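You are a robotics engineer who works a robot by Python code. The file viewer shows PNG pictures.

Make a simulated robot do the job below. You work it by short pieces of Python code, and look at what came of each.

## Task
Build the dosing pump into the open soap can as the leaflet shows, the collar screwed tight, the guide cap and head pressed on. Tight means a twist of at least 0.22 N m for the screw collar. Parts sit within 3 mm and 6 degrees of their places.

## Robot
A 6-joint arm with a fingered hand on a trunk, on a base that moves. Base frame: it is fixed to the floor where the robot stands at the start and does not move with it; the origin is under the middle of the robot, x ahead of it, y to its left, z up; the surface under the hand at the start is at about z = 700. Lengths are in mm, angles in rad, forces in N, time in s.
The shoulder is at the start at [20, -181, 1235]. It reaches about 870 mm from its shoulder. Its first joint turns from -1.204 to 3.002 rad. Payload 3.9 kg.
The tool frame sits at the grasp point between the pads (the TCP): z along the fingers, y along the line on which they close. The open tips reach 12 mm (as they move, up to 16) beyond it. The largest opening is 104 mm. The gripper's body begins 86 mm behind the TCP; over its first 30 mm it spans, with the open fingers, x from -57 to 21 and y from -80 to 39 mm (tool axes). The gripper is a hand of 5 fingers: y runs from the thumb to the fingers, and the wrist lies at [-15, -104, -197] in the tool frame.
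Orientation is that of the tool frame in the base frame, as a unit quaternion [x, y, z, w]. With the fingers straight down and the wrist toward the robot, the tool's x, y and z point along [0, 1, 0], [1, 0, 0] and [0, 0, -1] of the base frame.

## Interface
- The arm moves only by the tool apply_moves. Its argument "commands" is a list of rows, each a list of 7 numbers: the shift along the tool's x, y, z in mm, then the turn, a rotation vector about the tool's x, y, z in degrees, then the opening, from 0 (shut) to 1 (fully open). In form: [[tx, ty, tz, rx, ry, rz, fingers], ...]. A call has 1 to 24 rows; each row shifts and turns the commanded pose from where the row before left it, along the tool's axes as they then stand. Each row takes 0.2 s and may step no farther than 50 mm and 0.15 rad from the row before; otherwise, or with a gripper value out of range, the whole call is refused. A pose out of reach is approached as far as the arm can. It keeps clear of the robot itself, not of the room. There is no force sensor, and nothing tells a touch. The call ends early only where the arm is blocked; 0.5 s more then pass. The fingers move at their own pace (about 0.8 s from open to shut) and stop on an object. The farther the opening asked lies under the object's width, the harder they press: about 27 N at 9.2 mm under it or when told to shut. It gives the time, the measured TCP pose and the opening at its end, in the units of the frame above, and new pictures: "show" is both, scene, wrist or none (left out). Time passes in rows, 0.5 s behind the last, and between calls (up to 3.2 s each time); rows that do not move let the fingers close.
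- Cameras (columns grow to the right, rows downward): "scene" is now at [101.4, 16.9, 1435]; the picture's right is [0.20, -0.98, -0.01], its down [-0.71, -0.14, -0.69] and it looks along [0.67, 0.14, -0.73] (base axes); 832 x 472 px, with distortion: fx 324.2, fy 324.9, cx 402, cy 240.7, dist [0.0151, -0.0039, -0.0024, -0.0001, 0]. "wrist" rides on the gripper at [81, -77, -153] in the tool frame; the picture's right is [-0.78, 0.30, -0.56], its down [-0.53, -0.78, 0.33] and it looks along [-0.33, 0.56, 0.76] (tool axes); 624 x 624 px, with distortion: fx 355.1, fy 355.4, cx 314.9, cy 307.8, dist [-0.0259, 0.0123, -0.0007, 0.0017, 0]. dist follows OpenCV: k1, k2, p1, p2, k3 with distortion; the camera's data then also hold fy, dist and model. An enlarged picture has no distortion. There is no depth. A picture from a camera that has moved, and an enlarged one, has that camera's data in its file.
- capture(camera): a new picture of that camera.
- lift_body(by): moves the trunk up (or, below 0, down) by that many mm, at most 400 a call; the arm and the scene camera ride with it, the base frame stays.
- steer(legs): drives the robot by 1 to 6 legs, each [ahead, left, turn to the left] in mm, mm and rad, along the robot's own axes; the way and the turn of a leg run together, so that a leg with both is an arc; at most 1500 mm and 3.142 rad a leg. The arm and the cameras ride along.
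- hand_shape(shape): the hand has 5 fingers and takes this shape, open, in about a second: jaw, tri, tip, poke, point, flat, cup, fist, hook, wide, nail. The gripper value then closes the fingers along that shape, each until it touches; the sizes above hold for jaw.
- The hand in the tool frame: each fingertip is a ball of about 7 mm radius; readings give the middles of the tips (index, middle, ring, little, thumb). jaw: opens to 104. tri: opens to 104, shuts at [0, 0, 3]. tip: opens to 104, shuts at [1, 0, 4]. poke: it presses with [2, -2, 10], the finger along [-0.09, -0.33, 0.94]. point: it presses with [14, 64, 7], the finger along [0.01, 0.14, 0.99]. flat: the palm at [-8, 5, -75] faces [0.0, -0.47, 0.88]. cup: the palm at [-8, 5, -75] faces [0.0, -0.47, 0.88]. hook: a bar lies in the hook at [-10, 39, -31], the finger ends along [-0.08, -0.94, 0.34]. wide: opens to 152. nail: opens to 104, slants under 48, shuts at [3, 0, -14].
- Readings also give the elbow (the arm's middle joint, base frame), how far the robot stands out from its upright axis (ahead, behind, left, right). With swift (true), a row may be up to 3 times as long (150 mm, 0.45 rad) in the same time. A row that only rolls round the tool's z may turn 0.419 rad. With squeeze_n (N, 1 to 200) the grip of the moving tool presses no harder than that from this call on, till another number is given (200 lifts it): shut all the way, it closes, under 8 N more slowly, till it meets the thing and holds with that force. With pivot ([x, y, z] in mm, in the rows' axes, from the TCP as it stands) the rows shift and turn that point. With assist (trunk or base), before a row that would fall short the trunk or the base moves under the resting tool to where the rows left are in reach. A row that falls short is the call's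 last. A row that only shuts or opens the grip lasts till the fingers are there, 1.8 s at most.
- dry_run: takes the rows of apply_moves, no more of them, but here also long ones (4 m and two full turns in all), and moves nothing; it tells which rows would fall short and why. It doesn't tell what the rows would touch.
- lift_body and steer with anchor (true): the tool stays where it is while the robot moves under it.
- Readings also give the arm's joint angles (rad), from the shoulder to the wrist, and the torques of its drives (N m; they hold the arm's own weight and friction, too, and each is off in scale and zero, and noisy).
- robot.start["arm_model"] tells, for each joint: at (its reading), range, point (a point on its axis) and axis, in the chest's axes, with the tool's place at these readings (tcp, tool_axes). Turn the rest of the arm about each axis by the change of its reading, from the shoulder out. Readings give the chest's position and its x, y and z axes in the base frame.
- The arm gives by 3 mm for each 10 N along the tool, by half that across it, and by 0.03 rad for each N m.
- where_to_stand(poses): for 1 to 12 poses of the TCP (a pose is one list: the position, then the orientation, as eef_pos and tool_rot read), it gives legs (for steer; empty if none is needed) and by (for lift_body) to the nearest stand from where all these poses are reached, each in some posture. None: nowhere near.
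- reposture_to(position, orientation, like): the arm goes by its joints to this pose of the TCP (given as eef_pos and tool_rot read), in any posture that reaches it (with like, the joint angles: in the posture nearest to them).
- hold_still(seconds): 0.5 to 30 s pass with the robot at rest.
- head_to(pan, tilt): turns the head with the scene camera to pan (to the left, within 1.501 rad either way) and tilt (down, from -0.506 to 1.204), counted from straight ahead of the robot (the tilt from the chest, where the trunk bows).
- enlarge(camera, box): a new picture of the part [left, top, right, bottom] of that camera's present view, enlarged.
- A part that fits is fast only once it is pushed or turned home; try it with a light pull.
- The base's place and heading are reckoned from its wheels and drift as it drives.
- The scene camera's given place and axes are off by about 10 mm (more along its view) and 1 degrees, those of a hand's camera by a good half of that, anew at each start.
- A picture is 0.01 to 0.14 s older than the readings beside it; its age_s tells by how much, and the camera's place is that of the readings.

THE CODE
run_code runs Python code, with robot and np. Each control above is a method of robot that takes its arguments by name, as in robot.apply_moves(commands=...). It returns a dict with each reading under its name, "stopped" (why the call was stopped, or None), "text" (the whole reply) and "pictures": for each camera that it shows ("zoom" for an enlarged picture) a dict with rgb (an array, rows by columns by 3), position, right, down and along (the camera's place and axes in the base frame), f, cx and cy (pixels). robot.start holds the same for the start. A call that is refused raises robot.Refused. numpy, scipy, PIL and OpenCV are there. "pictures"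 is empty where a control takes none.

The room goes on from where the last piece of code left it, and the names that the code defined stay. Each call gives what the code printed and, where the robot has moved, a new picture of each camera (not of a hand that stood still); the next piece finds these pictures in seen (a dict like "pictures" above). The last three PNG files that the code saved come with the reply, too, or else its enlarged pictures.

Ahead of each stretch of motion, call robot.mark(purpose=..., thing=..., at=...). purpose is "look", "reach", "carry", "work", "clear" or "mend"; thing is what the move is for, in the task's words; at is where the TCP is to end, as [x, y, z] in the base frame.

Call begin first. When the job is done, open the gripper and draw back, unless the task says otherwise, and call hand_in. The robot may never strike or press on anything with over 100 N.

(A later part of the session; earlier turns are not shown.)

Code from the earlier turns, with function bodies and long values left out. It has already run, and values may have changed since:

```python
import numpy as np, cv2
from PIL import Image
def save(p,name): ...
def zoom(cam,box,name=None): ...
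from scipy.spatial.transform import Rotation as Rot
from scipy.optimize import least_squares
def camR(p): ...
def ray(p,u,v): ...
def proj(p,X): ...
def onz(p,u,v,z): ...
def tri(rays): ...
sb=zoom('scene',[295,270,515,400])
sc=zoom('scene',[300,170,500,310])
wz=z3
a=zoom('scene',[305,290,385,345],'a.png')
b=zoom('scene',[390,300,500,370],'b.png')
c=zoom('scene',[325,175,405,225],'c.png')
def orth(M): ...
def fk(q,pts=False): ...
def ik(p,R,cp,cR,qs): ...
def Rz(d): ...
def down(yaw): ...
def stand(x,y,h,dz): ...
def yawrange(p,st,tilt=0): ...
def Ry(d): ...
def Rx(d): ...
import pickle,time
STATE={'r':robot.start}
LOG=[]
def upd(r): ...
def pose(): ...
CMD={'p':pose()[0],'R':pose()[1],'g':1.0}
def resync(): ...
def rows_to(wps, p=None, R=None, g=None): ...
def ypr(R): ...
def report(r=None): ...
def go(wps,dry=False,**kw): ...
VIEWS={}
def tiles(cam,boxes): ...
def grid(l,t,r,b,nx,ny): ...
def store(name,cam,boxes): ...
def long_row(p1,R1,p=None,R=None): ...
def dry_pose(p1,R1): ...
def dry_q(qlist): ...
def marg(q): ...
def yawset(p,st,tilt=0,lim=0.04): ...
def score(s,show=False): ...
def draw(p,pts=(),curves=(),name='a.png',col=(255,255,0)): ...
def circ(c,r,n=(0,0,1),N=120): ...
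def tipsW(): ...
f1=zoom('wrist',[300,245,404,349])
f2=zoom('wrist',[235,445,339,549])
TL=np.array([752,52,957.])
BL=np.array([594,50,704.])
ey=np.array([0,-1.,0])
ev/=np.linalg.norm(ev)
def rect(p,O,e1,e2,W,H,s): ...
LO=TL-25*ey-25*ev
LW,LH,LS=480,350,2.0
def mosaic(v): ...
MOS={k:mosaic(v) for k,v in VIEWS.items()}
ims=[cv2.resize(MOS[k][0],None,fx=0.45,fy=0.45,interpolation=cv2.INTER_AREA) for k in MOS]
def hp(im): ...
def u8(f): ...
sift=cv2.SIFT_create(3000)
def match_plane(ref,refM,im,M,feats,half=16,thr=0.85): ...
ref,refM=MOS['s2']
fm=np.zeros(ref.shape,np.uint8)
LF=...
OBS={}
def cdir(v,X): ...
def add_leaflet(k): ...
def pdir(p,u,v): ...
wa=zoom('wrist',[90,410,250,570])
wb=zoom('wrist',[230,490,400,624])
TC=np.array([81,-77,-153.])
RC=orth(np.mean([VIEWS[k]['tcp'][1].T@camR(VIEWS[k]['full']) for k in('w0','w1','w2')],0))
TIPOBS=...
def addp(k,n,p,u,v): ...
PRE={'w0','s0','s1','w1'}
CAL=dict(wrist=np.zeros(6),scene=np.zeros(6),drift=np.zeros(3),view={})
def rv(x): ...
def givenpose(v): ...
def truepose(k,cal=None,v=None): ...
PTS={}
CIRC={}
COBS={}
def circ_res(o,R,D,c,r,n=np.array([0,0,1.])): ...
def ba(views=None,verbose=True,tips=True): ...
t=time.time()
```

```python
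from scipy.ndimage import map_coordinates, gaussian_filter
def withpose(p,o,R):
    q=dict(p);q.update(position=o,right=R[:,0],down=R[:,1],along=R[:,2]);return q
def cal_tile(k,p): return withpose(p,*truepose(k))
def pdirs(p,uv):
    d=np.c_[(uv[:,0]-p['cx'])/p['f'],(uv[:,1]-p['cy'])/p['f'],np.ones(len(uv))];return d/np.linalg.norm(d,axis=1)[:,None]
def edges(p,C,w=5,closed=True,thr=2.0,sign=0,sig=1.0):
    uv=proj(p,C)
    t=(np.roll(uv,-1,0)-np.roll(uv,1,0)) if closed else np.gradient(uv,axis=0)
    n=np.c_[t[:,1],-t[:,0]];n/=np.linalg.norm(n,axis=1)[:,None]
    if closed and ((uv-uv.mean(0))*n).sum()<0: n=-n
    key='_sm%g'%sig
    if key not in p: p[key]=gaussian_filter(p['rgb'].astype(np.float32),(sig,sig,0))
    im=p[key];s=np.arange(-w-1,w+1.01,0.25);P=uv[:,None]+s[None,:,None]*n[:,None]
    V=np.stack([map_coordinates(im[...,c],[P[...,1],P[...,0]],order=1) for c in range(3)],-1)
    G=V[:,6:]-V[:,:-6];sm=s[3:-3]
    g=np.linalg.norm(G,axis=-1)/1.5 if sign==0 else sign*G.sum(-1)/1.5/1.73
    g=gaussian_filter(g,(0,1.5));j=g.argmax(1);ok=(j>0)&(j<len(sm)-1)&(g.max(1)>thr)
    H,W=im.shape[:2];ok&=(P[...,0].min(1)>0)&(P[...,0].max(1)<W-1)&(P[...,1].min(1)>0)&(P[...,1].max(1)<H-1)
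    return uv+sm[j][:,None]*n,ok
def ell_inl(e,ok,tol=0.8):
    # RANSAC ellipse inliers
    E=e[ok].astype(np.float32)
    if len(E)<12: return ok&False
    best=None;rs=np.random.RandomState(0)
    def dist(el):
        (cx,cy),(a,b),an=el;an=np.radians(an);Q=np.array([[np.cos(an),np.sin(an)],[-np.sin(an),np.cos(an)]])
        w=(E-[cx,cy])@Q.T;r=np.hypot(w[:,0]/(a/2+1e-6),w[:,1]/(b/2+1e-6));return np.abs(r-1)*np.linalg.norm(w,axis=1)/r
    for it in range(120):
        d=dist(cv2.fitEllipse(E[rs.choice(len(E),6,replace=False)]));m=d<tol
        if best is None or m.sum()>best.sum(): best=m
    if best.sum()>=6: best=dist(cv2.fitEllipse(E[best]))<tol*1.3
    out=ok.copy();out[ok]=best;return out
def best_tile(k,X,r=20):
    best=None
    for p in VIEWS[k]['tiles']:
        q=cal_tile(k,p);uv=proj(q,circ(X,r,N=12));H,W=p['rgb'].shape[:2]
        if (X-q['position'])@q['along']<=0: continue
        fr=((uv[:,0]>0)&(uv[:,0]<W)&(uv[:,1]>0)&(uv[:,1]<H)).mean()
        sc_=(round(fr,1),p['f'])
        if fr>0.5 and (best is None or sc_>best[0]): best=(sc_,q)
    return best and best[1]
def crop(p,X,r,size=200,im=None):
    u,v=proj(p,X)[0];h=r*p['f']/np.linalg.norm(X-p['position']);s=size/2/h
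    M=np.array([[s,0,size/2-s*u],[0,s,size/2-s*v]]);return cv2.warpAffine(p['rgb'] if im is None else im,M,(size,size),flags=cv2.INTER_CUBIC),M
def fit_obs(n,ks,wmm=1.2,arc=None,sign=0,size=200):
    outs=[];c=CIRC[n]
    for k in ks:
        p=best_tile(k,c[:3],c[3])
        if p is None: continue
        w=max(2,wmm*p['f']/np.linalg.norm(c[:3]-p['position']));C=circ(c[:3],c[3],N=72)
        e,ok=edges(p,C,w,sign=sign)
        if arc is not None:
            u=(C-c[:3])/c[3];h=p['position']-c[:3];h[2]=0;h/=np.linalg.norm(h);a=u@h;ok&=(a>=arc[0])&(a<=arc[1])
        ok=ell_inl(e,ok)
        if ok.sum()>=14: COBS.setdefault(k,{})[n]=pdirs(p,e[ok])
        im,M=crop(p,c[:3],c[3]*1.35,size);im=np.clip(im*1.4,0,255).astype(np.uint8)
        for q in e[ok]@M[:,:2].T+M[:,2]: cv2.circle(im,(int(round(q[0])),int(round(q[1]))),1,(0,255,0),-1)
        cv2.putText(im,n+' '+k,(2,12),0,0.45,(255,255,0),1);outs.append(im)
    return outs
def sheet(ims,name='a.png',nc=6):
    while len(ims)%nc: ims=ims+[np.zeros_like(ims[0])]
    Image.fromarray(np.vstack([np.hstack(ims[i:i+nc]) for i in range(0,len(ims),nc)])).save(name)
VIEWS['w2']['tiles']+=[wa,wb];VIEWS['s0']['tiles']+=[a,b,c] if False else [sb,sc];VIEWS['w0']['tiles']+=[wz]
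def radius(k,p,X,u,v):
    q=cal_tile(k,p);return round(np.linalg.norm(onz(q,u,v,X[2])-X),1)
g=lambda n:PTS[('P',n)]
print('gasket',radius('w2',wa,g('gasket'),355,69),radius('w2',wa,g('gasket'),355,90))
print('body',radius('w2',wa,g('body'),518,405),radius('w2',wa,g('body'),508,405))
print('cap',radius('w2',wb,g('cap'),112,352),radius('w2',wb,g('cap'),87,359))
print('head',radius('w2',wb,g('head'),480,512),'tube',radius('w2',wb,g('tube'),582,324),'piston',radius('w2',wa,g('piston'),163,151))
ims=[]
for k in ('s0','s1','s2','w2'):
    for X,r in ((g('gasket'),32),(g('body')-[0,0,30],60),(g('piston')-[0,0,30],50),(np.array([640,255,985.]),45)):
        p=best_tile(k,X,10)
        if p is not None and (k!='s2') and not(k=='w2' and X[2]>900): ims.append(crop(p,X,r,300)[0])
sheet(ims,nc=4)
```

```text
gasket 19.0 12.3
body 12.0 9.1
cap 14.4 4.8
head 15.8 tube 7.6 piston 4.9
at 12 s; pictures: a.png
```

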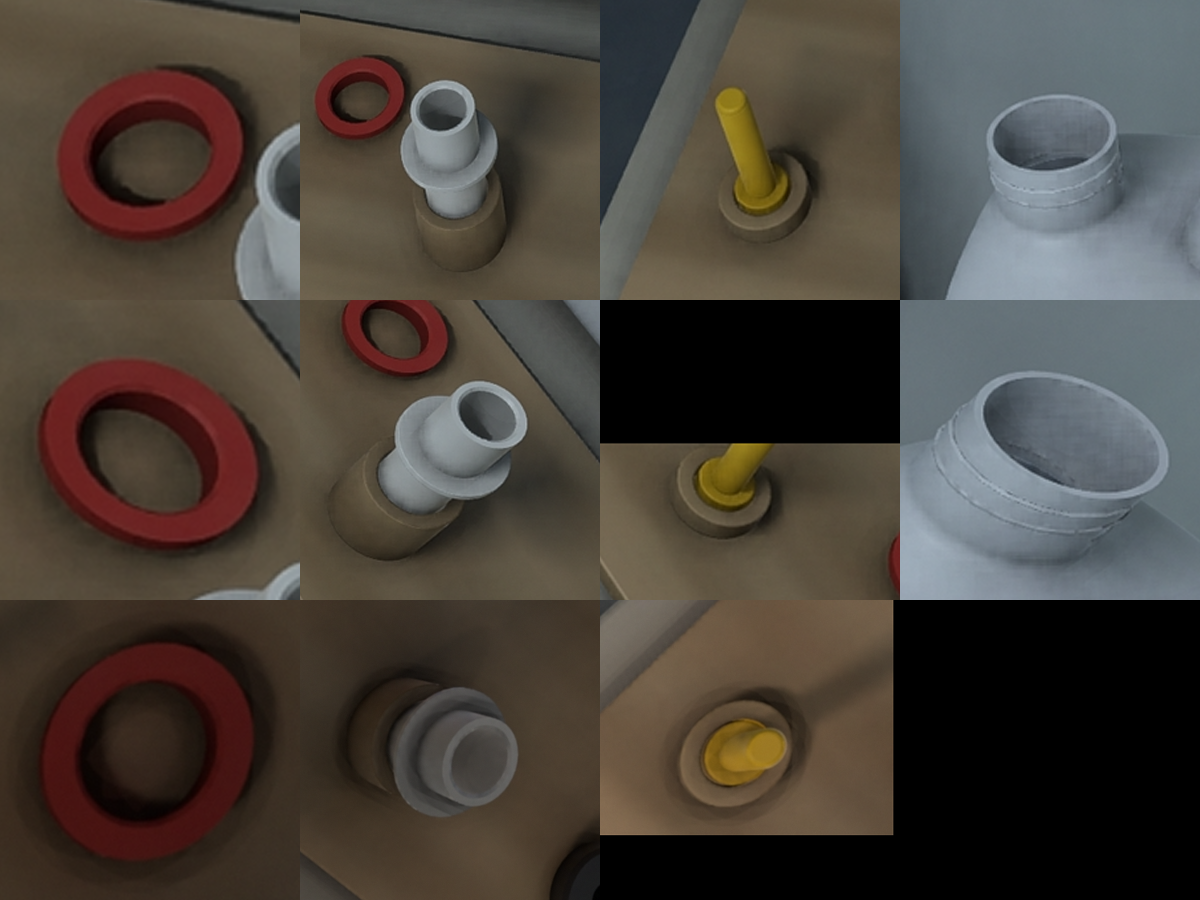

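```python
def gfor(gap): return float(np.clip((gap-7.2)/(103.5-7.2),0,1))
resync()
robot.mark(purpose='reach',thing='red gasket of the dosing pump',at=[503,240,720])
r=go([((500,241,860),down(8),0.53,40)])
print(r['fingertips'],r['chest position'])
def boxes_for(cam,Xs,half):
    full=robot.capture(camera=cam)['pictures'][cam];v=dict(cam=cam,full=full,tcp=pose());q=withpose(full,*truepose(None,v=v));H,W=full['rgb'].shape[:2];out=[]
    for X,h in zip(Xs,np.broadcast_to(half,len(Xs))):
        if (np.array(X)-q['position'])@q['along']<=0: continue
        u,v_=proj(q,X)[0]
        if not(-10<u<W+10 and -10<v_<H+10): continue
        hp_=max(h*q['f']/((np.array(X)-q['position'])@q['along']),H/12);hw=hp_*W/H
        u=np.clip(u,hw,W-hw);v_=np.clip(v_,hp_,H-hp_);out.append([int(round(u-hw)),int(round(v_-hp_)),int(round(u+hw)),int(round(v_+hp_))])
    return out
def look(name,cam,Xs,half=35,extra=()):
    return store(name,cam,boxes_for(cam,Xs,half)+list(extra))
v=look('w3','wrist',[g('gasket'),g('body')-[0,0,15],g('piston')-[0,0,20]],38)
v=look('s3','scene',[np.array([640,255,985.]),g('cap')],38,extra=[[405,160,555,245],[405,225,555,310]])
sheet([cv2.resize(p['rgb'],(416,416),interpolation=cv2.INTER_AREA) for p in VIEWS['w3']['tiles']],nc=3)
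save(VIEWS['s3']['tiles'][0],'b.png')
```

```text
t 13.4 stopped None pos [498.6 242.3 860.6] ypr [ 7.87  0.16 -0.01] gap 51.7 | meas-cmd [-1.4  1.3  0.6] [ 0.16  0.01 -0.13]
  q [0.098, 0.044, 0.0, 1.803, -0.143, -1.274, 0.302] tau [11.1, 2.2, 0.09, 10.03, -1.01, 0.51, -0.01]
[[7.5, 33.4, 3.3], [-8.6, 32.5, 4.2], [-24.8, -6.9, -55.4], [-36.0, -7.6, -61.2], [0.0, -31.5, 3.4]] [-66.7, 280.2, 1307.7]
at 13 s; pictures: scene, wrist, a.png, b.png
```

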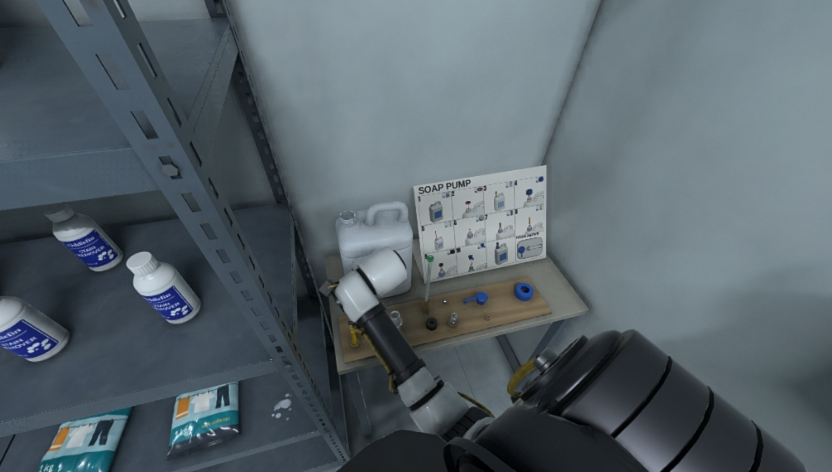

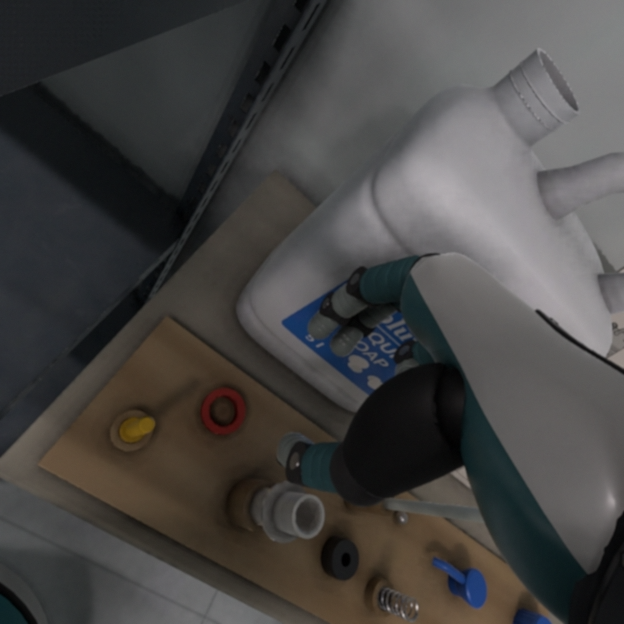

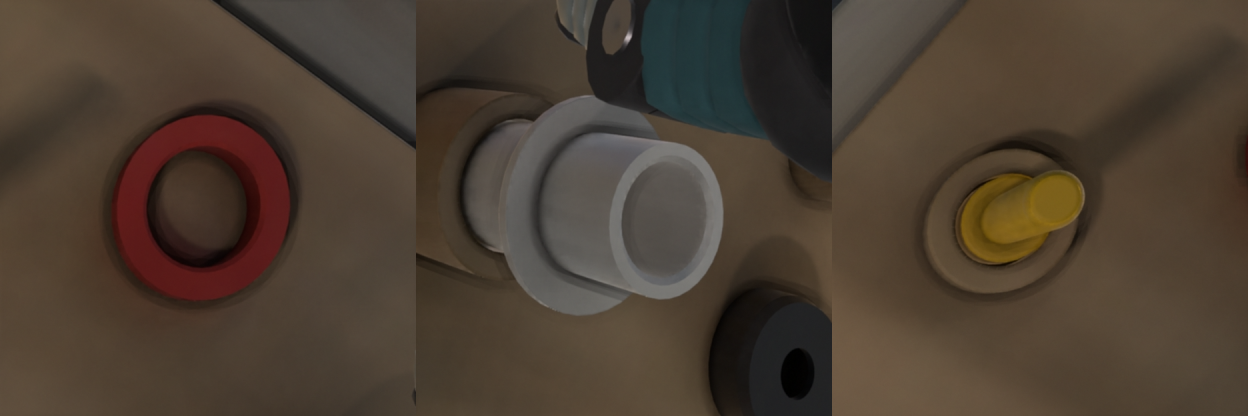

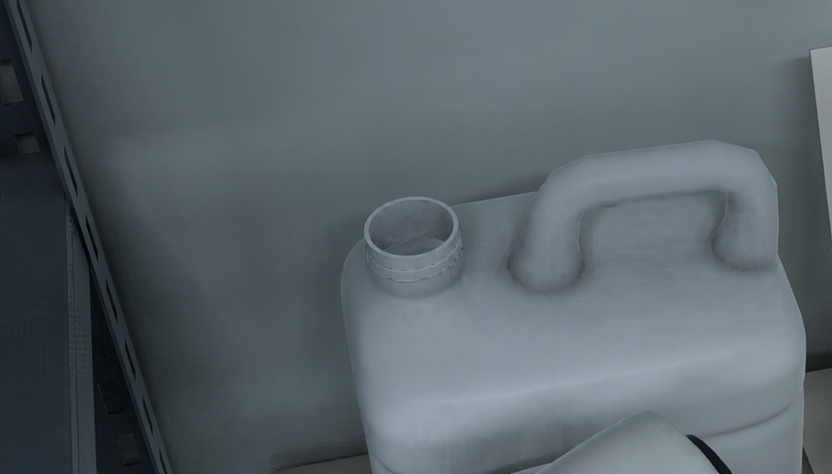

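```python
VIEWS['w3']['tiles']+=tiles('wrist',[[480,35,600,155],[305,500,429,624],[400,520,504,624]])
VIEWS['s3']['tiles']+=tiles('scene',[[415,280,555,359]])
add_leaflet('s3')
nk=tri([ray(cal_tile('s3',VIEWS['s3']['tiles'][0]),411,226),ray(cal_tile('w3',VIEWS['w3']['full']),559,80),ray(cal_tile('s0',sc),246,76)]);print(nk)
CIRC.update(neckI=np.r_[nk[0],17.2],neckO=np.r_[nk[0],19.3],gasO=np.r_[g('gasket'),19.3],gasI=np.r_[g('gasket'),13],bodyO=np.r_[g('body'),12.3],bodyI=np.r_[g('body'),9.4],capI=np.r_[g('cap'),4.9],capO=np.r_[g('cap'),14.7],headO=np.r_[g('head'),15.7],pistO=np.r_[g('piston'),4.5])
for n in ('gasket','body','piston','cap','head','ball'):
    print(n,proj(cal_tile('w3',VIEWS['w3']['full']),g(n)))
t3=VIEWS['w3']['tiles']
addp('w3','gasket',t3[0],202.5*1.5,206*1.5);addp('w3','body',t3[1],(666-416)*1.5,220*1.5);addp('w3','piston',t3[2],(1055-832)*1.5,198*1.5)
ba(verbose=False)
CIRC.update(gasO=np.r_[g('gasket'),19.3],gasI=np.r_[g('gasket'),13],bodyO=np.r_[g('body'),12.3],bodyI=np.r_[g('body'),9.4],capI=np.r_[g('cap'),4.9],capO=np.r_[g('cap'),14.7],headO=np.r_[g('head'),15.7],pistO=np.r_[g('piston'),4.5])
ims=[]
ims+=fit_obs('neckI',['s0','s1','s3','w3'],1.0,sign=1)
ims+=fit_obs('gasO',['s0','s1','w2','w3'],1.2,arc=(-1,0.2))
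ims+=fit_obs('bodyO',['s0','s1','w2','w3'],1.0)
ims+=fit_obs('bodyI',['s0','s1','w2','w3'],1.0,sign=1)
ims+=fit_obs('capI',['s0','s1','s3','w2','w3'],1.2,sign=1)
ims+=fit_obs('headO',['s0','s3','w0','w1','w2','w3'],1.5,arc=(-1,0.2))
sheet(ims,nc=7)
save(VIEWS['w3']['tiles'][3],'b.png')
```

```text
s3 70
(array([645.26, 255.82, 987.07]), [0.5, 0.8, 0.4])
gasket [[224.9  410.65]]
body [[309.37 515.53]]
piston [[147.91 423.81]]
cap [[346.47 558.94]]
head [[477.04 588.14]]
ball [[402.71 517.24]]
at 13 s; pictures: a.png, b.png
```

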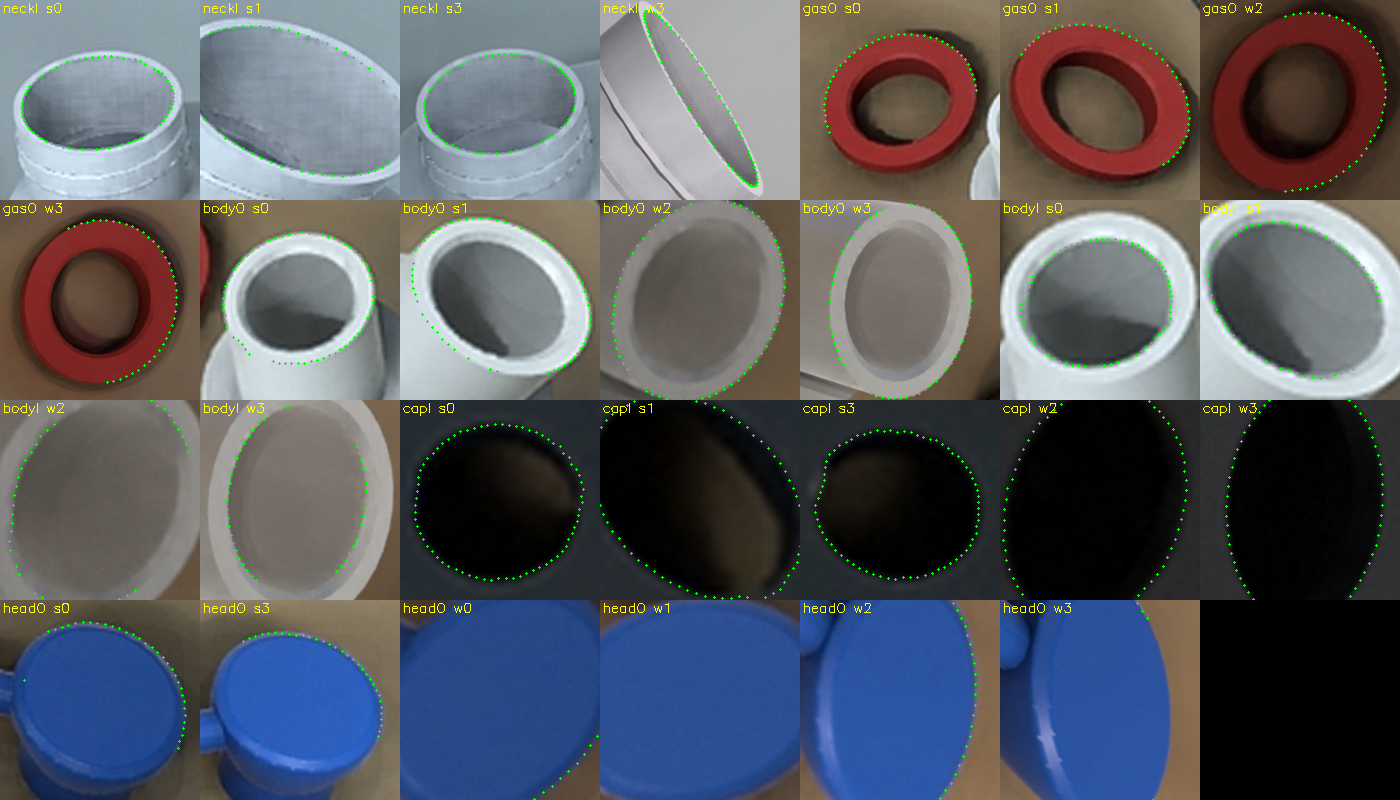

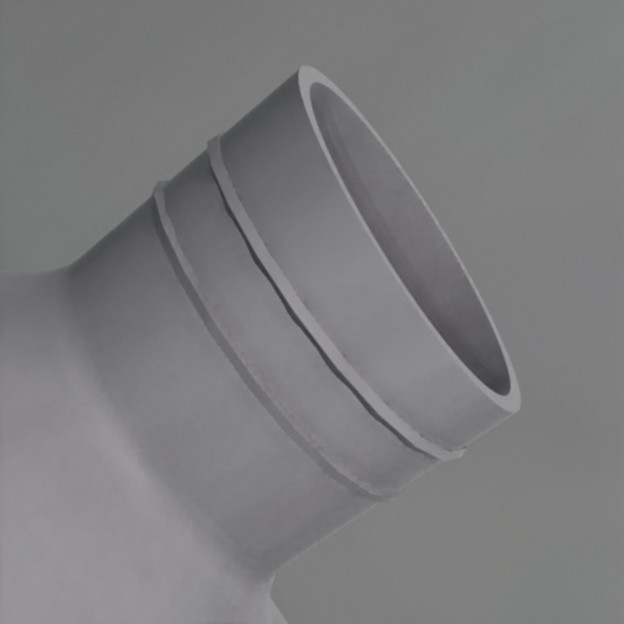

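```python
for k in COBS:
    COBS[k].pop('bodyI',None);COBS[k].pop('headO',None)
ba(verbose=False)
ims=[]
ims+=fit_obs('neckI',['s0','s1','s3','w3'],0.7,sign=1)
ims+=fit_obs('gasO',['s0','s1','w2','w3'],0.8,arc=(-1,0.2))
ims+=fit_obs('bodyO',['s0','s1','w2','w3'],0.7,arc=(-1,0.3))
ims+=fit_obs('capI',['s0','s1','s3','w2','w3'],0.8,sign=1)
ba()
# overlay gasket model on best views
def ov(k,curves,X,r,size=400,gain=1.5,p=None):
    p=p or best_tile(k,np.array(X,float),min(r,15));im,M=crop(p,np.array(X,float),r,size);im=np.clip(im*gain,0,255).astype(np.uint8)
    cols=[(255,255,0),(0,255,0),(0,255,255),(255,0,255),(255,255,255),(255,128,0)]
    for i,C in enumerate(curves):
        for q in proj(p,C)@M[:,:2].T+M[:,2]:
            if 0<=q[0]<size-1 and 0<=q[1]<size-1: im[int(round(q[1])),int(round(q[0]))]=cols[i%6]
    return im
c=CIRC['gasO'];cs=[circ(c[:3],c[3],N=90),circ(c[:3]-[0,0,3],c[3],N=90),circ(c[:3],14,N=90),circ(c[:3]-[0,0,8],13,N=90)]
sheet([ov(k,cs,c[:3],26,420,2) for k in('s0','s1','w3')],nc=3)
```

```text
w0 [ 0.12 -0.33  0.3  -0.05  0.01 -0.  ]  pts rms 0.10
s0 [-0.12  0.07  0.16 -0.01  0.01  0.  ]  pts rms 0.32 neckI 0.3 gasO 0.2 bodyO 0.2 capI 0.3
s1 [ 0.07 -0.1  -0.08 -0.01 -0.01 -0.02]  pts rms 0.17 neckI 0.1 gasO 0.1 bodyO 0.1 capI 0.3
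w1 [-0.06  0.35 -0.21 -0.01  0.02  0.03]  pts rms 0.11
w2 [-0.31  0.3  -0.16  0.05 -0.02 -0.02]  pts rms 0.18 gasO 0.2 bodyO 0.2 capI 0.4
s2 [ 0.01  0.02 -0.02  0.01 -0.02  0.01]  pts rms 0.11
w3 [ 0.18 -0.27  0.03  0.02  0.01 -0.01]  pts rms 0.27 neckI 0.1 gasO 0.2 bodyO 0.4 capI 0.2
s3 [ 0.11 -0.05 -0.02  0.01 -0.01  0.01]  pts rms 0.11 neckI 0.2 capI 0.3
tip [-0.16  0.15  0.01]
tip [ 0.24 -0.13 -0.02]
tip [-0.22 -0.38  0.19]
wrist [-0.66 -7.43 -0.23 -0.14  0.04 -0.18] +- [0.38 0.4  1.45 0.08 0.08 0.09]
scene [  2.42   1.52 -11.81   0.34   0.27   0.31] +- [0.94 1.02 1.2  0.07 0.08 0.09]
drift [ 3.11 -0.14  0.88]
ball [518.78  18.19 715.03] +- [1.15 1.06 2.05]
head [497.18 -83.95 735.13] +- [1.13 1.2  2.  ]
gasket [502.68 241.02 716.27] +- [1.21 0.8  2.27]
body [454.98 181.19 803.77] +- [1.03 0.83 1.76]
piston [453.79 291.32 771.12] +- [1.11 0.69 2.14]
cap [456.81  78.87 724.33] +- [1.1 1.  2.1]
tube [506.57  81.94 938.32] +- [1.08 1.01 1.58]
bodyO [455.06 181.52 804.54  12.02] +- [1.01 0.73 1.62 0.05]
capI [456.57  79.07 724.46   5.28] +- [1.01 0.86 1.77 0.04]
gasO [502.74 240.95 717.59  18.98] +- [1.13 0.73 1.8  0.07]
neckI [643.83 256.18 987.47  17.1 ] +- [1.28 0.82 1.35 0.06]
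at 13 s; pictures: a.png
```

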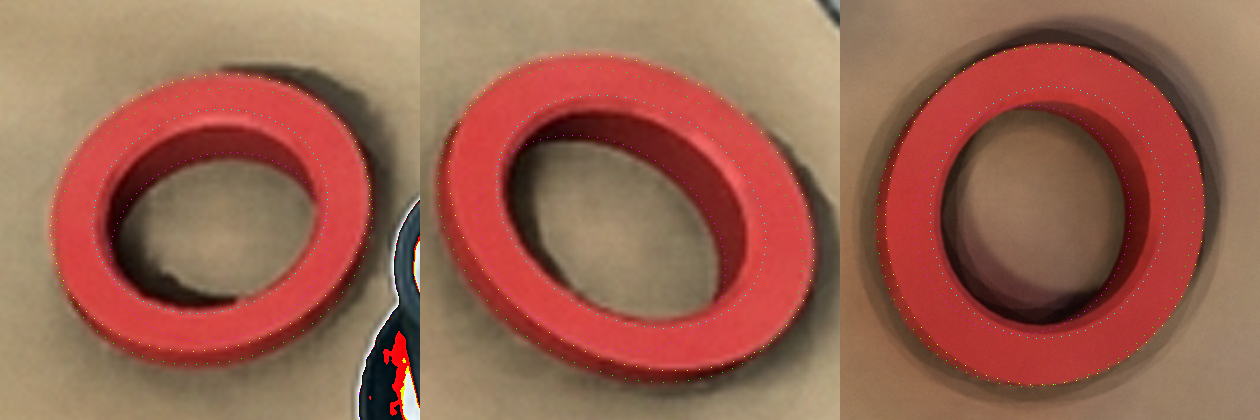

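```python
def ov(k,curves,X,r,size=400,gain=1.5,p=None):
    p=p or best_tile(k,np.array(X,float),min(r,15));im,M=crop(p,np.array(X,float),r,size);im=np.clip(im*float(gain),0,255).astype(np.uint8)
    cols=[(255,255,0),(0,255,0),(0,255,255),(255,0,255),(255,255,255),(255,128,0)]
    for i,C in enumerate(curves):
        for q in proj(p,C)@M[:,:2].T+M[:,2]:
            if 0<=q[0]<size-1 and 0<=q[1]<size-1: im[int(round(q[1])),int(round(q[0]))]=cols[i%6]
    return im
G=CIRC['gasO'][:3].copy();Rg=down(8)
tg=G-Rg@[-0.5,0.5,0]
r=go([([tg[0],tg[1],775],Rg,None,45),([tg[0],tg[1],745],Rg,None,30)])
print(r['fingertips'],r['chest position'])
T=tipsW()
v=look('w4','wrist',[G,T[0],T[4]],[30,20,20])
c=CIRC['gasO'];cs=[circ(c[:3],c[3],N=120),circ(c[:3]-[0,0,3],c[3],N=120)]
o=truepose('w4')[0]
tc=[circ(t,7.3,t-o) for t in T[[0,1,4]]]
sheet([ov('w4',cs,G,26,420,1.6),ov('w4',tc,T[0],20,420,2.2,cal_tile('w4',v['tiles'][1])),ov('w4',tc,T[4],20,420,2.2,cal_tile('w4',v['tiles'][2]))],nc=3)
```

```text
t 15.0 stopped None pos [501.1 243.5 745.3] ypr [ 7.87  0.16 -0.01] gap 54.8 | meas-cmd [-1.07  2.12  0.3 ] [ 0.16  0.01 -0.13]
  q [0.089, 0.031, 0.0, 1.421, -0.192, -0.888, 0.375] tau [12.28, 1.97, 0.29, 9.24, -1.06, 0.54, -0.02]
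[[9.9, 33.8, 4.7], [-9.1, 34.9, 3.7], [-24.7, -7.3, -55.0], [-36.3, -8.2, -61.4], [-0.1, -34.9, 2.6]] [-66.7, 280.0, 1307.7]
at 15 s; pictures: scene, wrist, a.png
```

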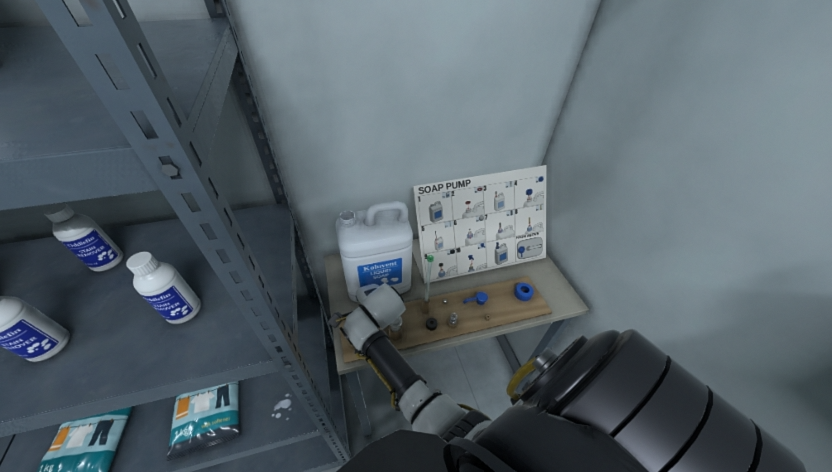

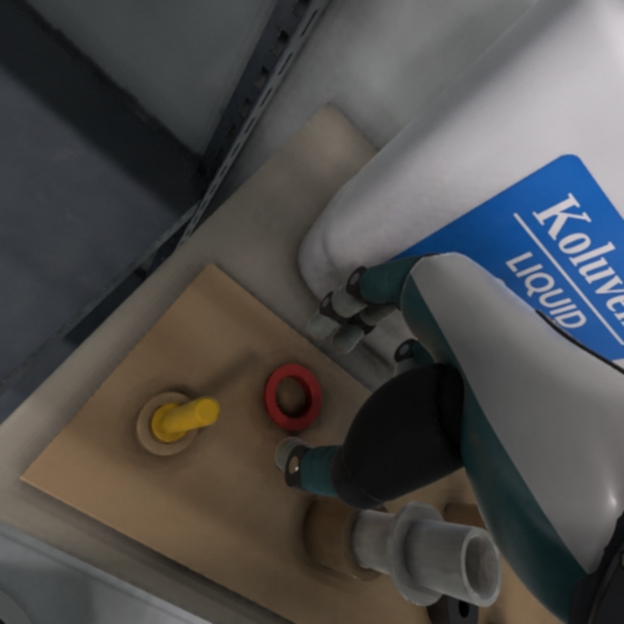

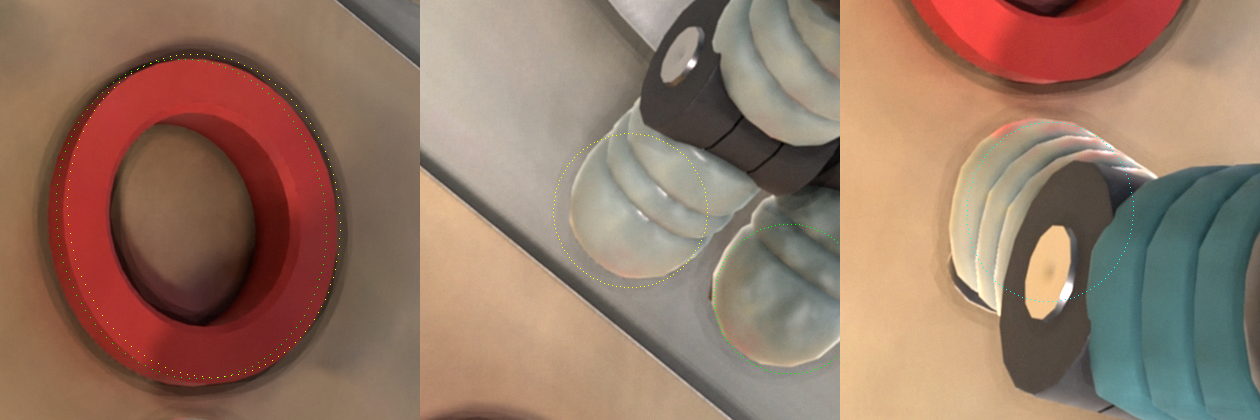

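```python
_store=store
def store(name,cam,boxes):
    v=_store(name,cam,boxes);v['cmd']=(CMD['p'].copy(),CMD['R'].copy());return v
VIEWS['w4']['cmd']=(CMD['p'].copy(),CMD['R'].copy())
VIEWS['w4']['tiles']+=tiles('wrist',[[385,495,514,624],[125,375,229,479]])
def handeye(): return TC+RC@CAL['wrist'][:3],RC@rv(CAL['wrist'][3:])
def vtcp(k):
    o,R=truepose(k);t,Q=handeye();Rt=R@Q.T;return o-Rt@t,Rt
ims=fit_obs('gasO',['w4'],1.3,arc=(-1,0.2))+fit_obs('bodyO',['w4'],1.3,arc=(-1,0.3))
CIRC['pistO']=np.r_[g('piston'),4.5]
ba(verbose=False)
ims+=fit_obs('gasO',['w4'],0.5,arc=(-1,0.2))+fit_obs('bodyO',['w4'],0.5,arc=(-1,0.3))
ba()
p,R=vtcp('w4');print('vision tcp',p,ypr(R),'cmd',CMD['p'],'gasket in tool',R.T@(CIRC['gasO'][:3]-p))
sheet(ims,nc=4)
```

```text
w0 [ 0.1  -0.34  0.22 -0.05  0.01 -0.  ]  pts rms 0.10
s0 [-0.08  0.09  0.13 -0.01  0.01  0.  ]  pts rms 0.32 neckI 0.3 gasO 0.2 bodyO 0.2 capI 0.3
s1 [ 0.07 -0.13 -0.04 -0.   -0.01 -0.02]  pts rms 0.16 neckI 0.2 gasO 0.1 bodyO 0.1 capI 0.3
w1 [-0.09  0.38 -0.21 -0.01  0.02  0.03]  pts rms 0.11
w2 [-0.55  0.39 -0.08  0.05 -0.01 -0.03]  pts rms 0.18 gasO 0.2 bodyO 0.3 capI 0.4
s2 [-0.    0.02 -0.01  0.   -0.01  0.01]  pts rms 0.11
w3 [-0.19 -0.18  0.25  0.02  0.01 -0.02]  pts rms 0.27 neckI 0.1 gasO 0.2 bodyO 0.4 capI 0.2
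s3 [ 0.11 -0.05 -0.03  0.   -0.01  0.01]  pts rms 0.11 neckI 0.2 capI 0.3
w4 [ 0.63 -0.18 -0.23 -0.01 -0.    0.02]  gasO 0.2 bodyO 0.5
tip [-0.14  0.16  0.01]
tip [ 0.25 -0.12 -0.03]
tip [-0.28 -0.48  0.24]
wrist [-0.53 -7.42 -0.42 -0.13 -0.   -0.21] +- [0.37 0.39 1.39 0.08 0.07 0.09]
scene [  2.58   1.33 -11.98   0.32   0.25   0.31] +- [0.93 1.   1.19 0.07 0.08 0.09]
drift [3.03 0.16 0.87]
ball [518.25  18.52 715.49] +- [1.05 0.95 1.82]
head [496.72 -83.58 735.55] +- [1.04 1.07 1.78]
gasket [502.06 241.23 716.8 ] +- [1.09 0.73 2.05]
body [454.45 181.4  804.28] +- [0.93 0.76 1.54]
piston [453.2  291.47 771.67] +- [1.01 0.63 1.93]
cap [456.29  79.16 724.85] +- [1.02 0.91 1.88]
tube [506.15  82.22 938.68] +- [1.   0.93 1.43]
bodyO [454.53 181.73 805.09  12.  ] +- [0.91 0.65 1.37 0.04]
capI [456.05  79.36 724.98   5.28] +- [0.92 0.75 1.5  0.04]
gasO [502.14 241.15 718.11  18.96] +- [1.01 0.64 1.51 0.06]
neckI [643.23 256.38 987.77  17.08] +- [1.14 0.77 1.18 0.06]
vision tcp [502.02 243.69 744.17] [7.92 0.11 0.05] cmd [502.17 241.38 745.  ] gasket in tool [-2.58 -0.21 26.06]
at 15 s; pictures: a.png
```

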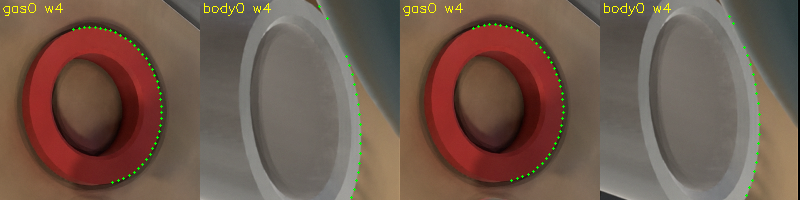

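```python
def rel(d,R=None): return CMD['p']+(CMD['R'] if R is None else R)@np.array(d,float)
r=go([(rel([-2.3,-0.7,15]),None,None,15),(rel([-2.3,-0.7,22.9]),None,None,8)])
robot.mark(purpose='reach',thing='red gasket of the dosing pump',at=list(map(float,CMD['p'])))
r=go([(None,None,0.0)],squeeze_n=8)
print(r['fingertips'])
G=CIRC['gasO'][:3].copy()
v=look('w5','wrist',[G],[42])
c=CIRC['gasO'];cs=[circ(c[:3],c[3],N=120),circ(c[:3]-[0,0,3],c[3],N=120)]
sheet([ov('w5',cs,G,40,624,1.6)],nc=1)
```

```text
t 16.0 stopped None pos [502.3 242.2 721.1] ypr [ 7.87  0.24 -0.1 ] gap 54.8 | meas-cmd [ 0.5  3.2 -1. ] [ 0.25 -0.06 -0.13]
  q [0.098, 0.035, 0.0, 1.33, -0.201, -0.808, 0.394] tau [11.23, 2.63, -0.29, 9.08, -1.07, 0.58, 0.02]
t 17.6 stopped None pos [501.6 241.4 721.7] ypr [ 7.87  0.16 -0.01] gap 31.8 | meas-cmd [-0.2  2.4 -0.4] [ 0.16  0.01 -0.13]
  q [0.096, 0.035, 0.0, 1.332, -0.202, -0.808, 0.394] tau [11.32, 2.28, 0.15, 9.36, -0.88, 0.51, -0.06]
[[8.3, 20.9, 4.2], [-8.5, 22.1, 3.5], [-25.5, -7.1, -57.6], [-35.5, -8.4, -64.9], [0.2, -24.8, 3.4]]
at 18 s; pictures: scene, wrist, a.png
```

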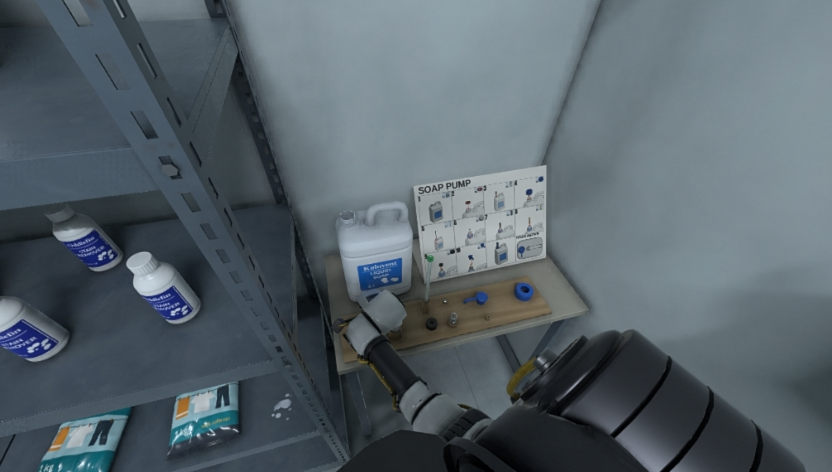

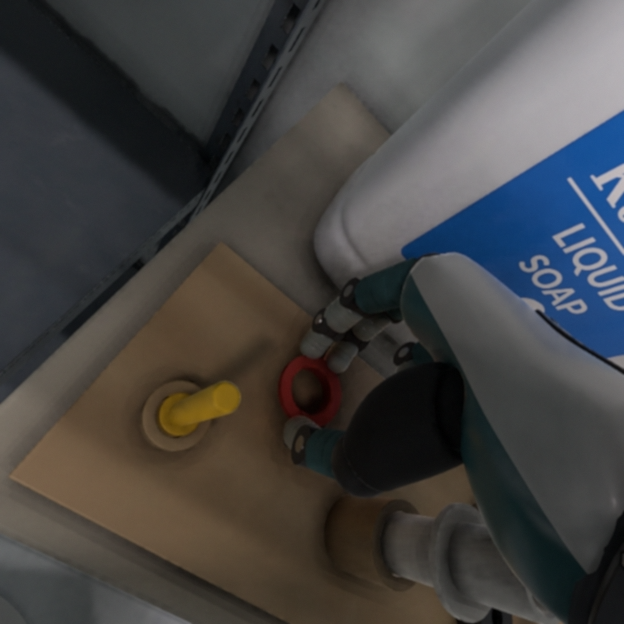

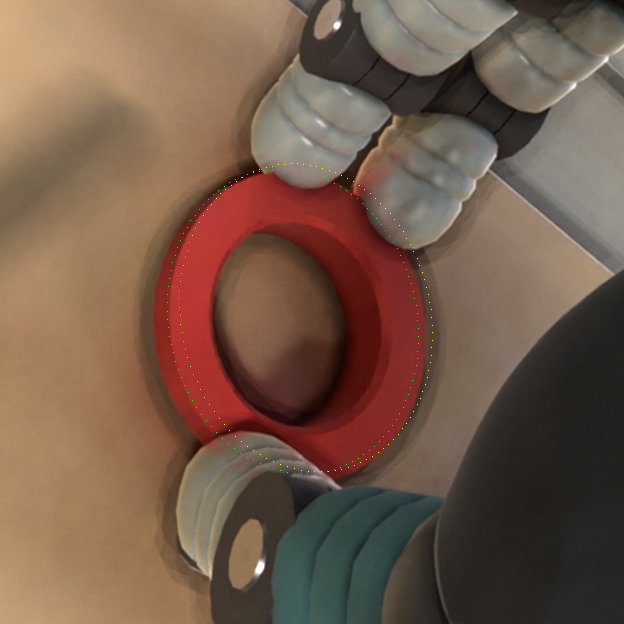

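```python
robot.mark(purpose='carry',thing='red gasket onto the neck of the soap can',at=[643,256,994])
p0=CMD['p'].copy()
r=go([(p0+[0,0,16],None,None,8),(p0+[0,0,60],None,None,25)])
print(r['fingertips'])
p,R=pose()
v=look('w6','wrist',[p+R@[0,0,3]],[36])
save(v['tiles'][0],'a.png')
```

```text
t 18.9 stopped None pos [500.6 239.1 784.3] ypr [ 7.87  0.16 -0.01] gap 23.6 | meas-cmd [-1.2  0.1  2.2] [ 0.16  0.01 -0.13]
  q [0.073, 0.044, 0.0, 1.571, -0.162, -1.021, 0.346] tau [12.21, 2.97, 0.03, 9.38, -0.94, 0.57, -0.07]
[[8.4, 17.1, 2.2], [-7.8, 17.7, 4.4], [-25.6, -4.5, -64.9], [-37.2, -6.0, -71.1], [0.4, -21.0, 2.8]]
at 19 s; pictures: scene, wrist, a.png
```

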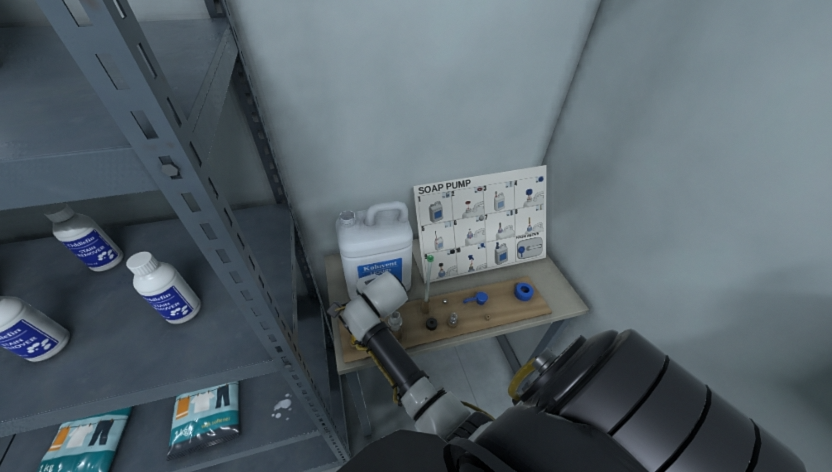

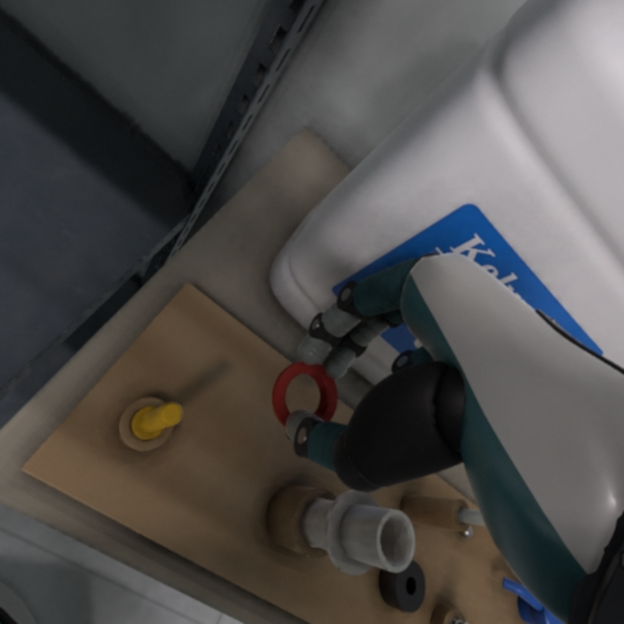

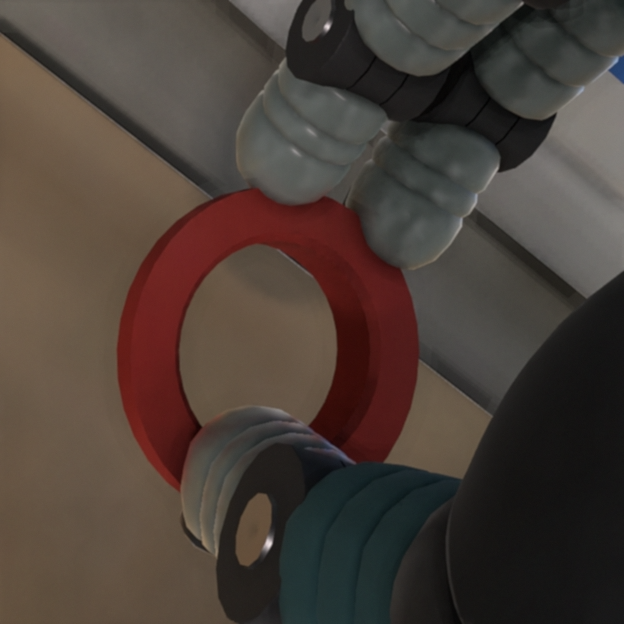

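```python
def tool_tile(p):   # picture with its camera pose in the tool frame
    return withpose(p,*handeye())
def fit_circle_px(p,uv,r,c0,n0=(0,0,1.),free_n=True):
    D=pdirs(p,np.array(uv,float));o=p['position'];R=camR(p)
    def nn(x): 
        n=np.array(n0,float)+([x[3],x[4],0] if free_n else 0);return n/np.linalg.norm(n)
    s=least_squares(lambda x:circ_res(o,R,D,x[:3],r,nn(x))*p['f'],np.r_[c0,0,0] if free_n else np.array(c0,float),loss='soft_l1')
    return s.x[:3],nn(s.x),np.sqrt((s.fun**2).mean())
w=zoom('wrist',[255,335,359,439]);pt=tool_tile(w)
Image.fromarray(np.clip(w['rgb']*1.9,0,255).astype(np.uint8)).save('a.png')
p6=tool_tile(VIEWS['w6']['tiles'][0])
uv=[(132,355),(139,305),(160,258),(192,220),(235,195),(345,205),(405,272),(417,320),(418,370),(407,425),(385,463),(142,415),(160,455)]
print(fit_circle_px(p6,uv,19,[0,0,8]))
p5=tool_tile(VIEWS['w5']['tiles'][0])
uv=[(173,300),(180,250),(200,210),(230,182),(262,171),(345,187),(420,265),(426,320),(422,380),(405,430),(380,462),(350,477),(178,360),(195,410)]
print(fit_circle_px(p5,uv,19,[0,0,3]))
r=upd(robot.capture(camera='wrist'));print(r['text'])
```

```text
(array([-0.56, -4.72,  6.39]), array([-0.02,  0.18,  0.98]), np.float64(0.7771085588533699))
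(array([  7.91,  -8.09, -11.97]), array([ 0.01, -0.03,  1.  ]), np.float64(2.5575153650623323))
taken
at 19 s; pictures: a.png
```

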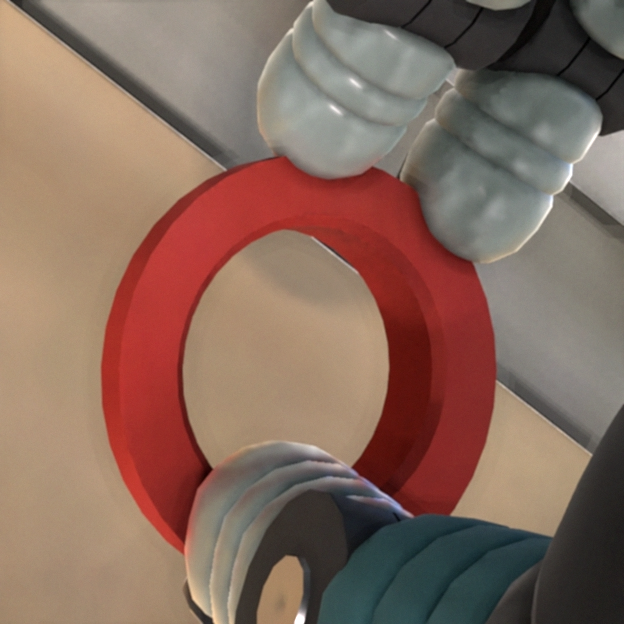

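```python
STATE['r']=LOG[-2];LOG.pop()
r=upd(robot.hold_still(seconds=1.5));report();print(r['fingertips'])
w_=zoom('wrist',[255,335,359,439])
fl=cv2.calcOpticalFlowFarneback(cv2.cvtColor(w['rgb'],cv2.COLOR_RGB2GRAY),cv2.cvtColor(w_['rgb'],cv2.COLOR_RGB2GRAY),None,0.5,3,31,3,7,1.5,0)
for u,v in [(110,370),(493,370),(200,185),(270,445),(330,175)]: print(fl[v,u])
z=zoom('wrist',[260,390,330,460])
sheet([np.clip(x['rgb']*1.9,0,255).astype(np.uint8) for x in(w_,z)],nc=2)
```

```text
t 20.4 stopped None pos [500.9 239.2 784.3] ypr [ 7.87  0.16 -0.01] gap 24.2 | meas-cmd [-0.9  0.2  2.2] [ 0.16  0.01 -0.13]
  q [0.073, 0.044, 0.0, 1.571, -0.162, -1.021, 0.346] tau [11.47, 2.47, 0.22, 9.5, -1.03, 0.57, -0.01]
[[8.4, 17.1, 2.2], [-9.1, 17.0, 3.8], [-25.7, -4.9, -65.5], [-36.8, -5.1, -71.3], [2.3, -20.9, 3.2]]
[0.02 0.02]
[-0.62  1.37]
[-1.27 -2.64]
[-1.18 -0.63]
[ 0.46 -1.02]
at 20 s; pictures: scene, wrist, a.png
```

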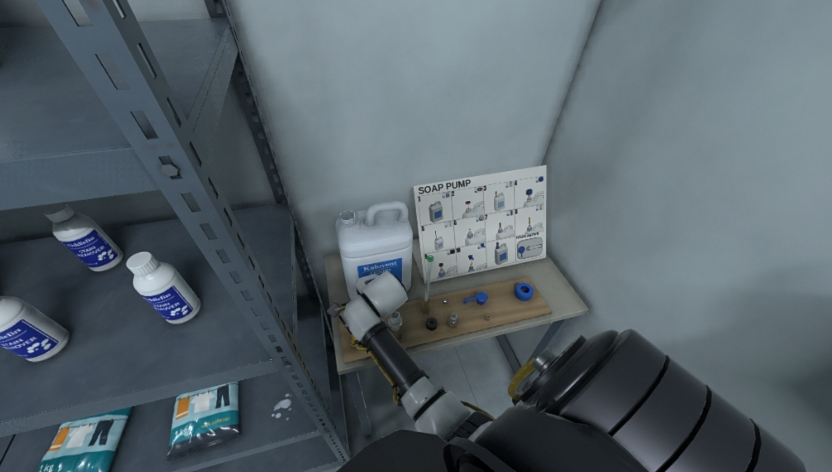

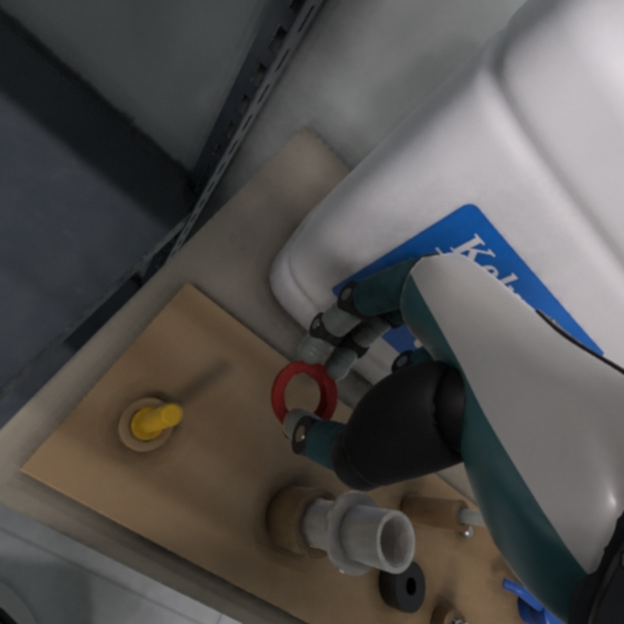

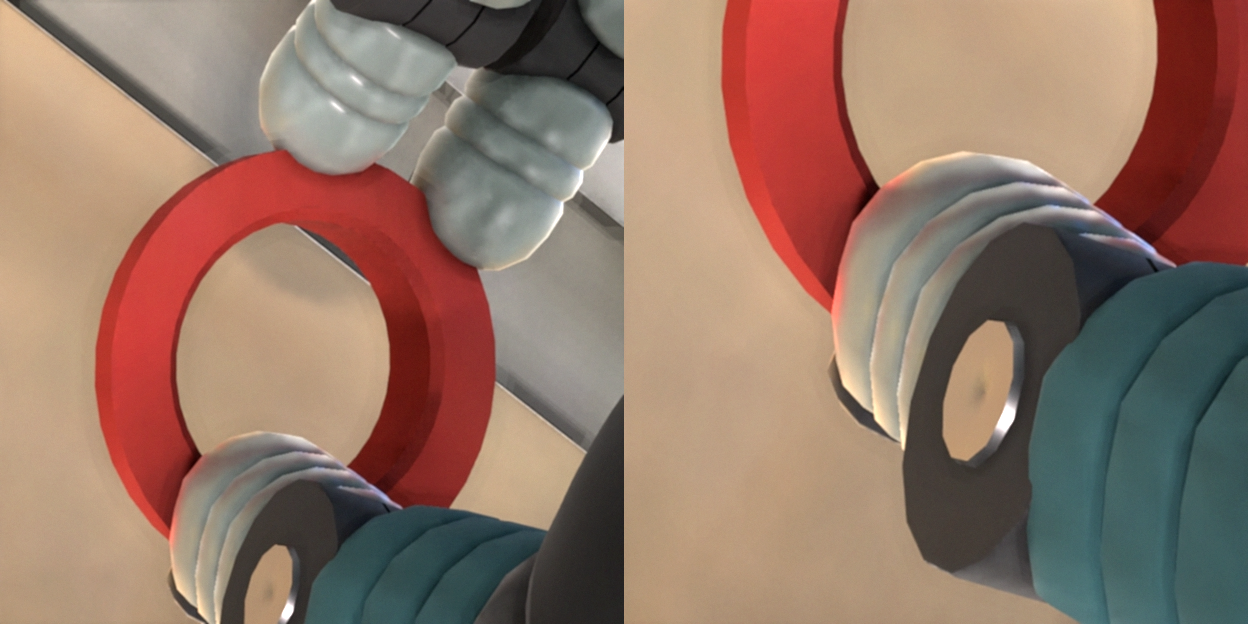

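```python
def fit_edges_tool(p,c0,r,n0=(0,0,1.),free_n=True,arcs=None,ws=(1.5,0.7,0.4),free_r=False,sign=0,thr=1.0):
    c=np.array(c0,float);n=np.array(n0,float);o=p['position'];R=camR(p);n/=np.linalg.norm(n);nb=n.copy()
    for wmm in ws:
        C=circ(c,r,n,N=144);e,ok=edges(p,C,max(2,wmm*p['f']/np.linalg.norm(c-o)),thr=thr,sign=sign)
        if arcs is not None: ok&=arcs(C,e,c)
        ok=ell_inl(e,ok,1.0);D=pdirs(p,e[ok])
        def un(x):
            m=nb+([x[3],x[4],0] if free_n else 0);return x[:3],(x[5] if free_r else r),m/np.linalg.norm(m)
        s=least_squares(lambda x:np.r_[circ_res(o,R,D,*un(x))*p['f'],x[3:5]*3,(x[5]-r)*0.01],np.r_[c,0,0,r],loss='soft_l1')
        c,r,n=un(s.x)
    return c,r,n,np.sqrt((s.fun[:-3]**2).mean()),e[ok]
p5=tool_tile(VIEWS['w5']['tiles'][0])
Image.fromarray(np.clip(p5['rgb']*2.0,0,255).astype(np.uint8)).save('b.png')
# gasket as placed on the board, seen from this view: solve the shift only
im=[]
for c0 in ([0,0,4.5],[-0.5,-0.5,4]):
    c,r_,n,rms,e=fit_edges_tool(p5,c0,19,free_n=False,ws=(0.8,0.5,0.3),thr=0.5)
    print(c,r_,n,rms,len(e))
    im.append(ov(None,[circ(c,19,n,200),circ(c+3*n,19,n,200),circ(c,13.2,n,200)],c,27,600,2,p5))
sheet(im,nc=2)
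```

```text
[ 0.03 -1.44  3.  ] 19 [0. 0. 1.] 0.5428719902105895 103
[ 0.02 -1.43  3.01] 19 [0. 0. 1.] 0.5346441471986315 104
at 20 s; pictures: b.png, a.png
```

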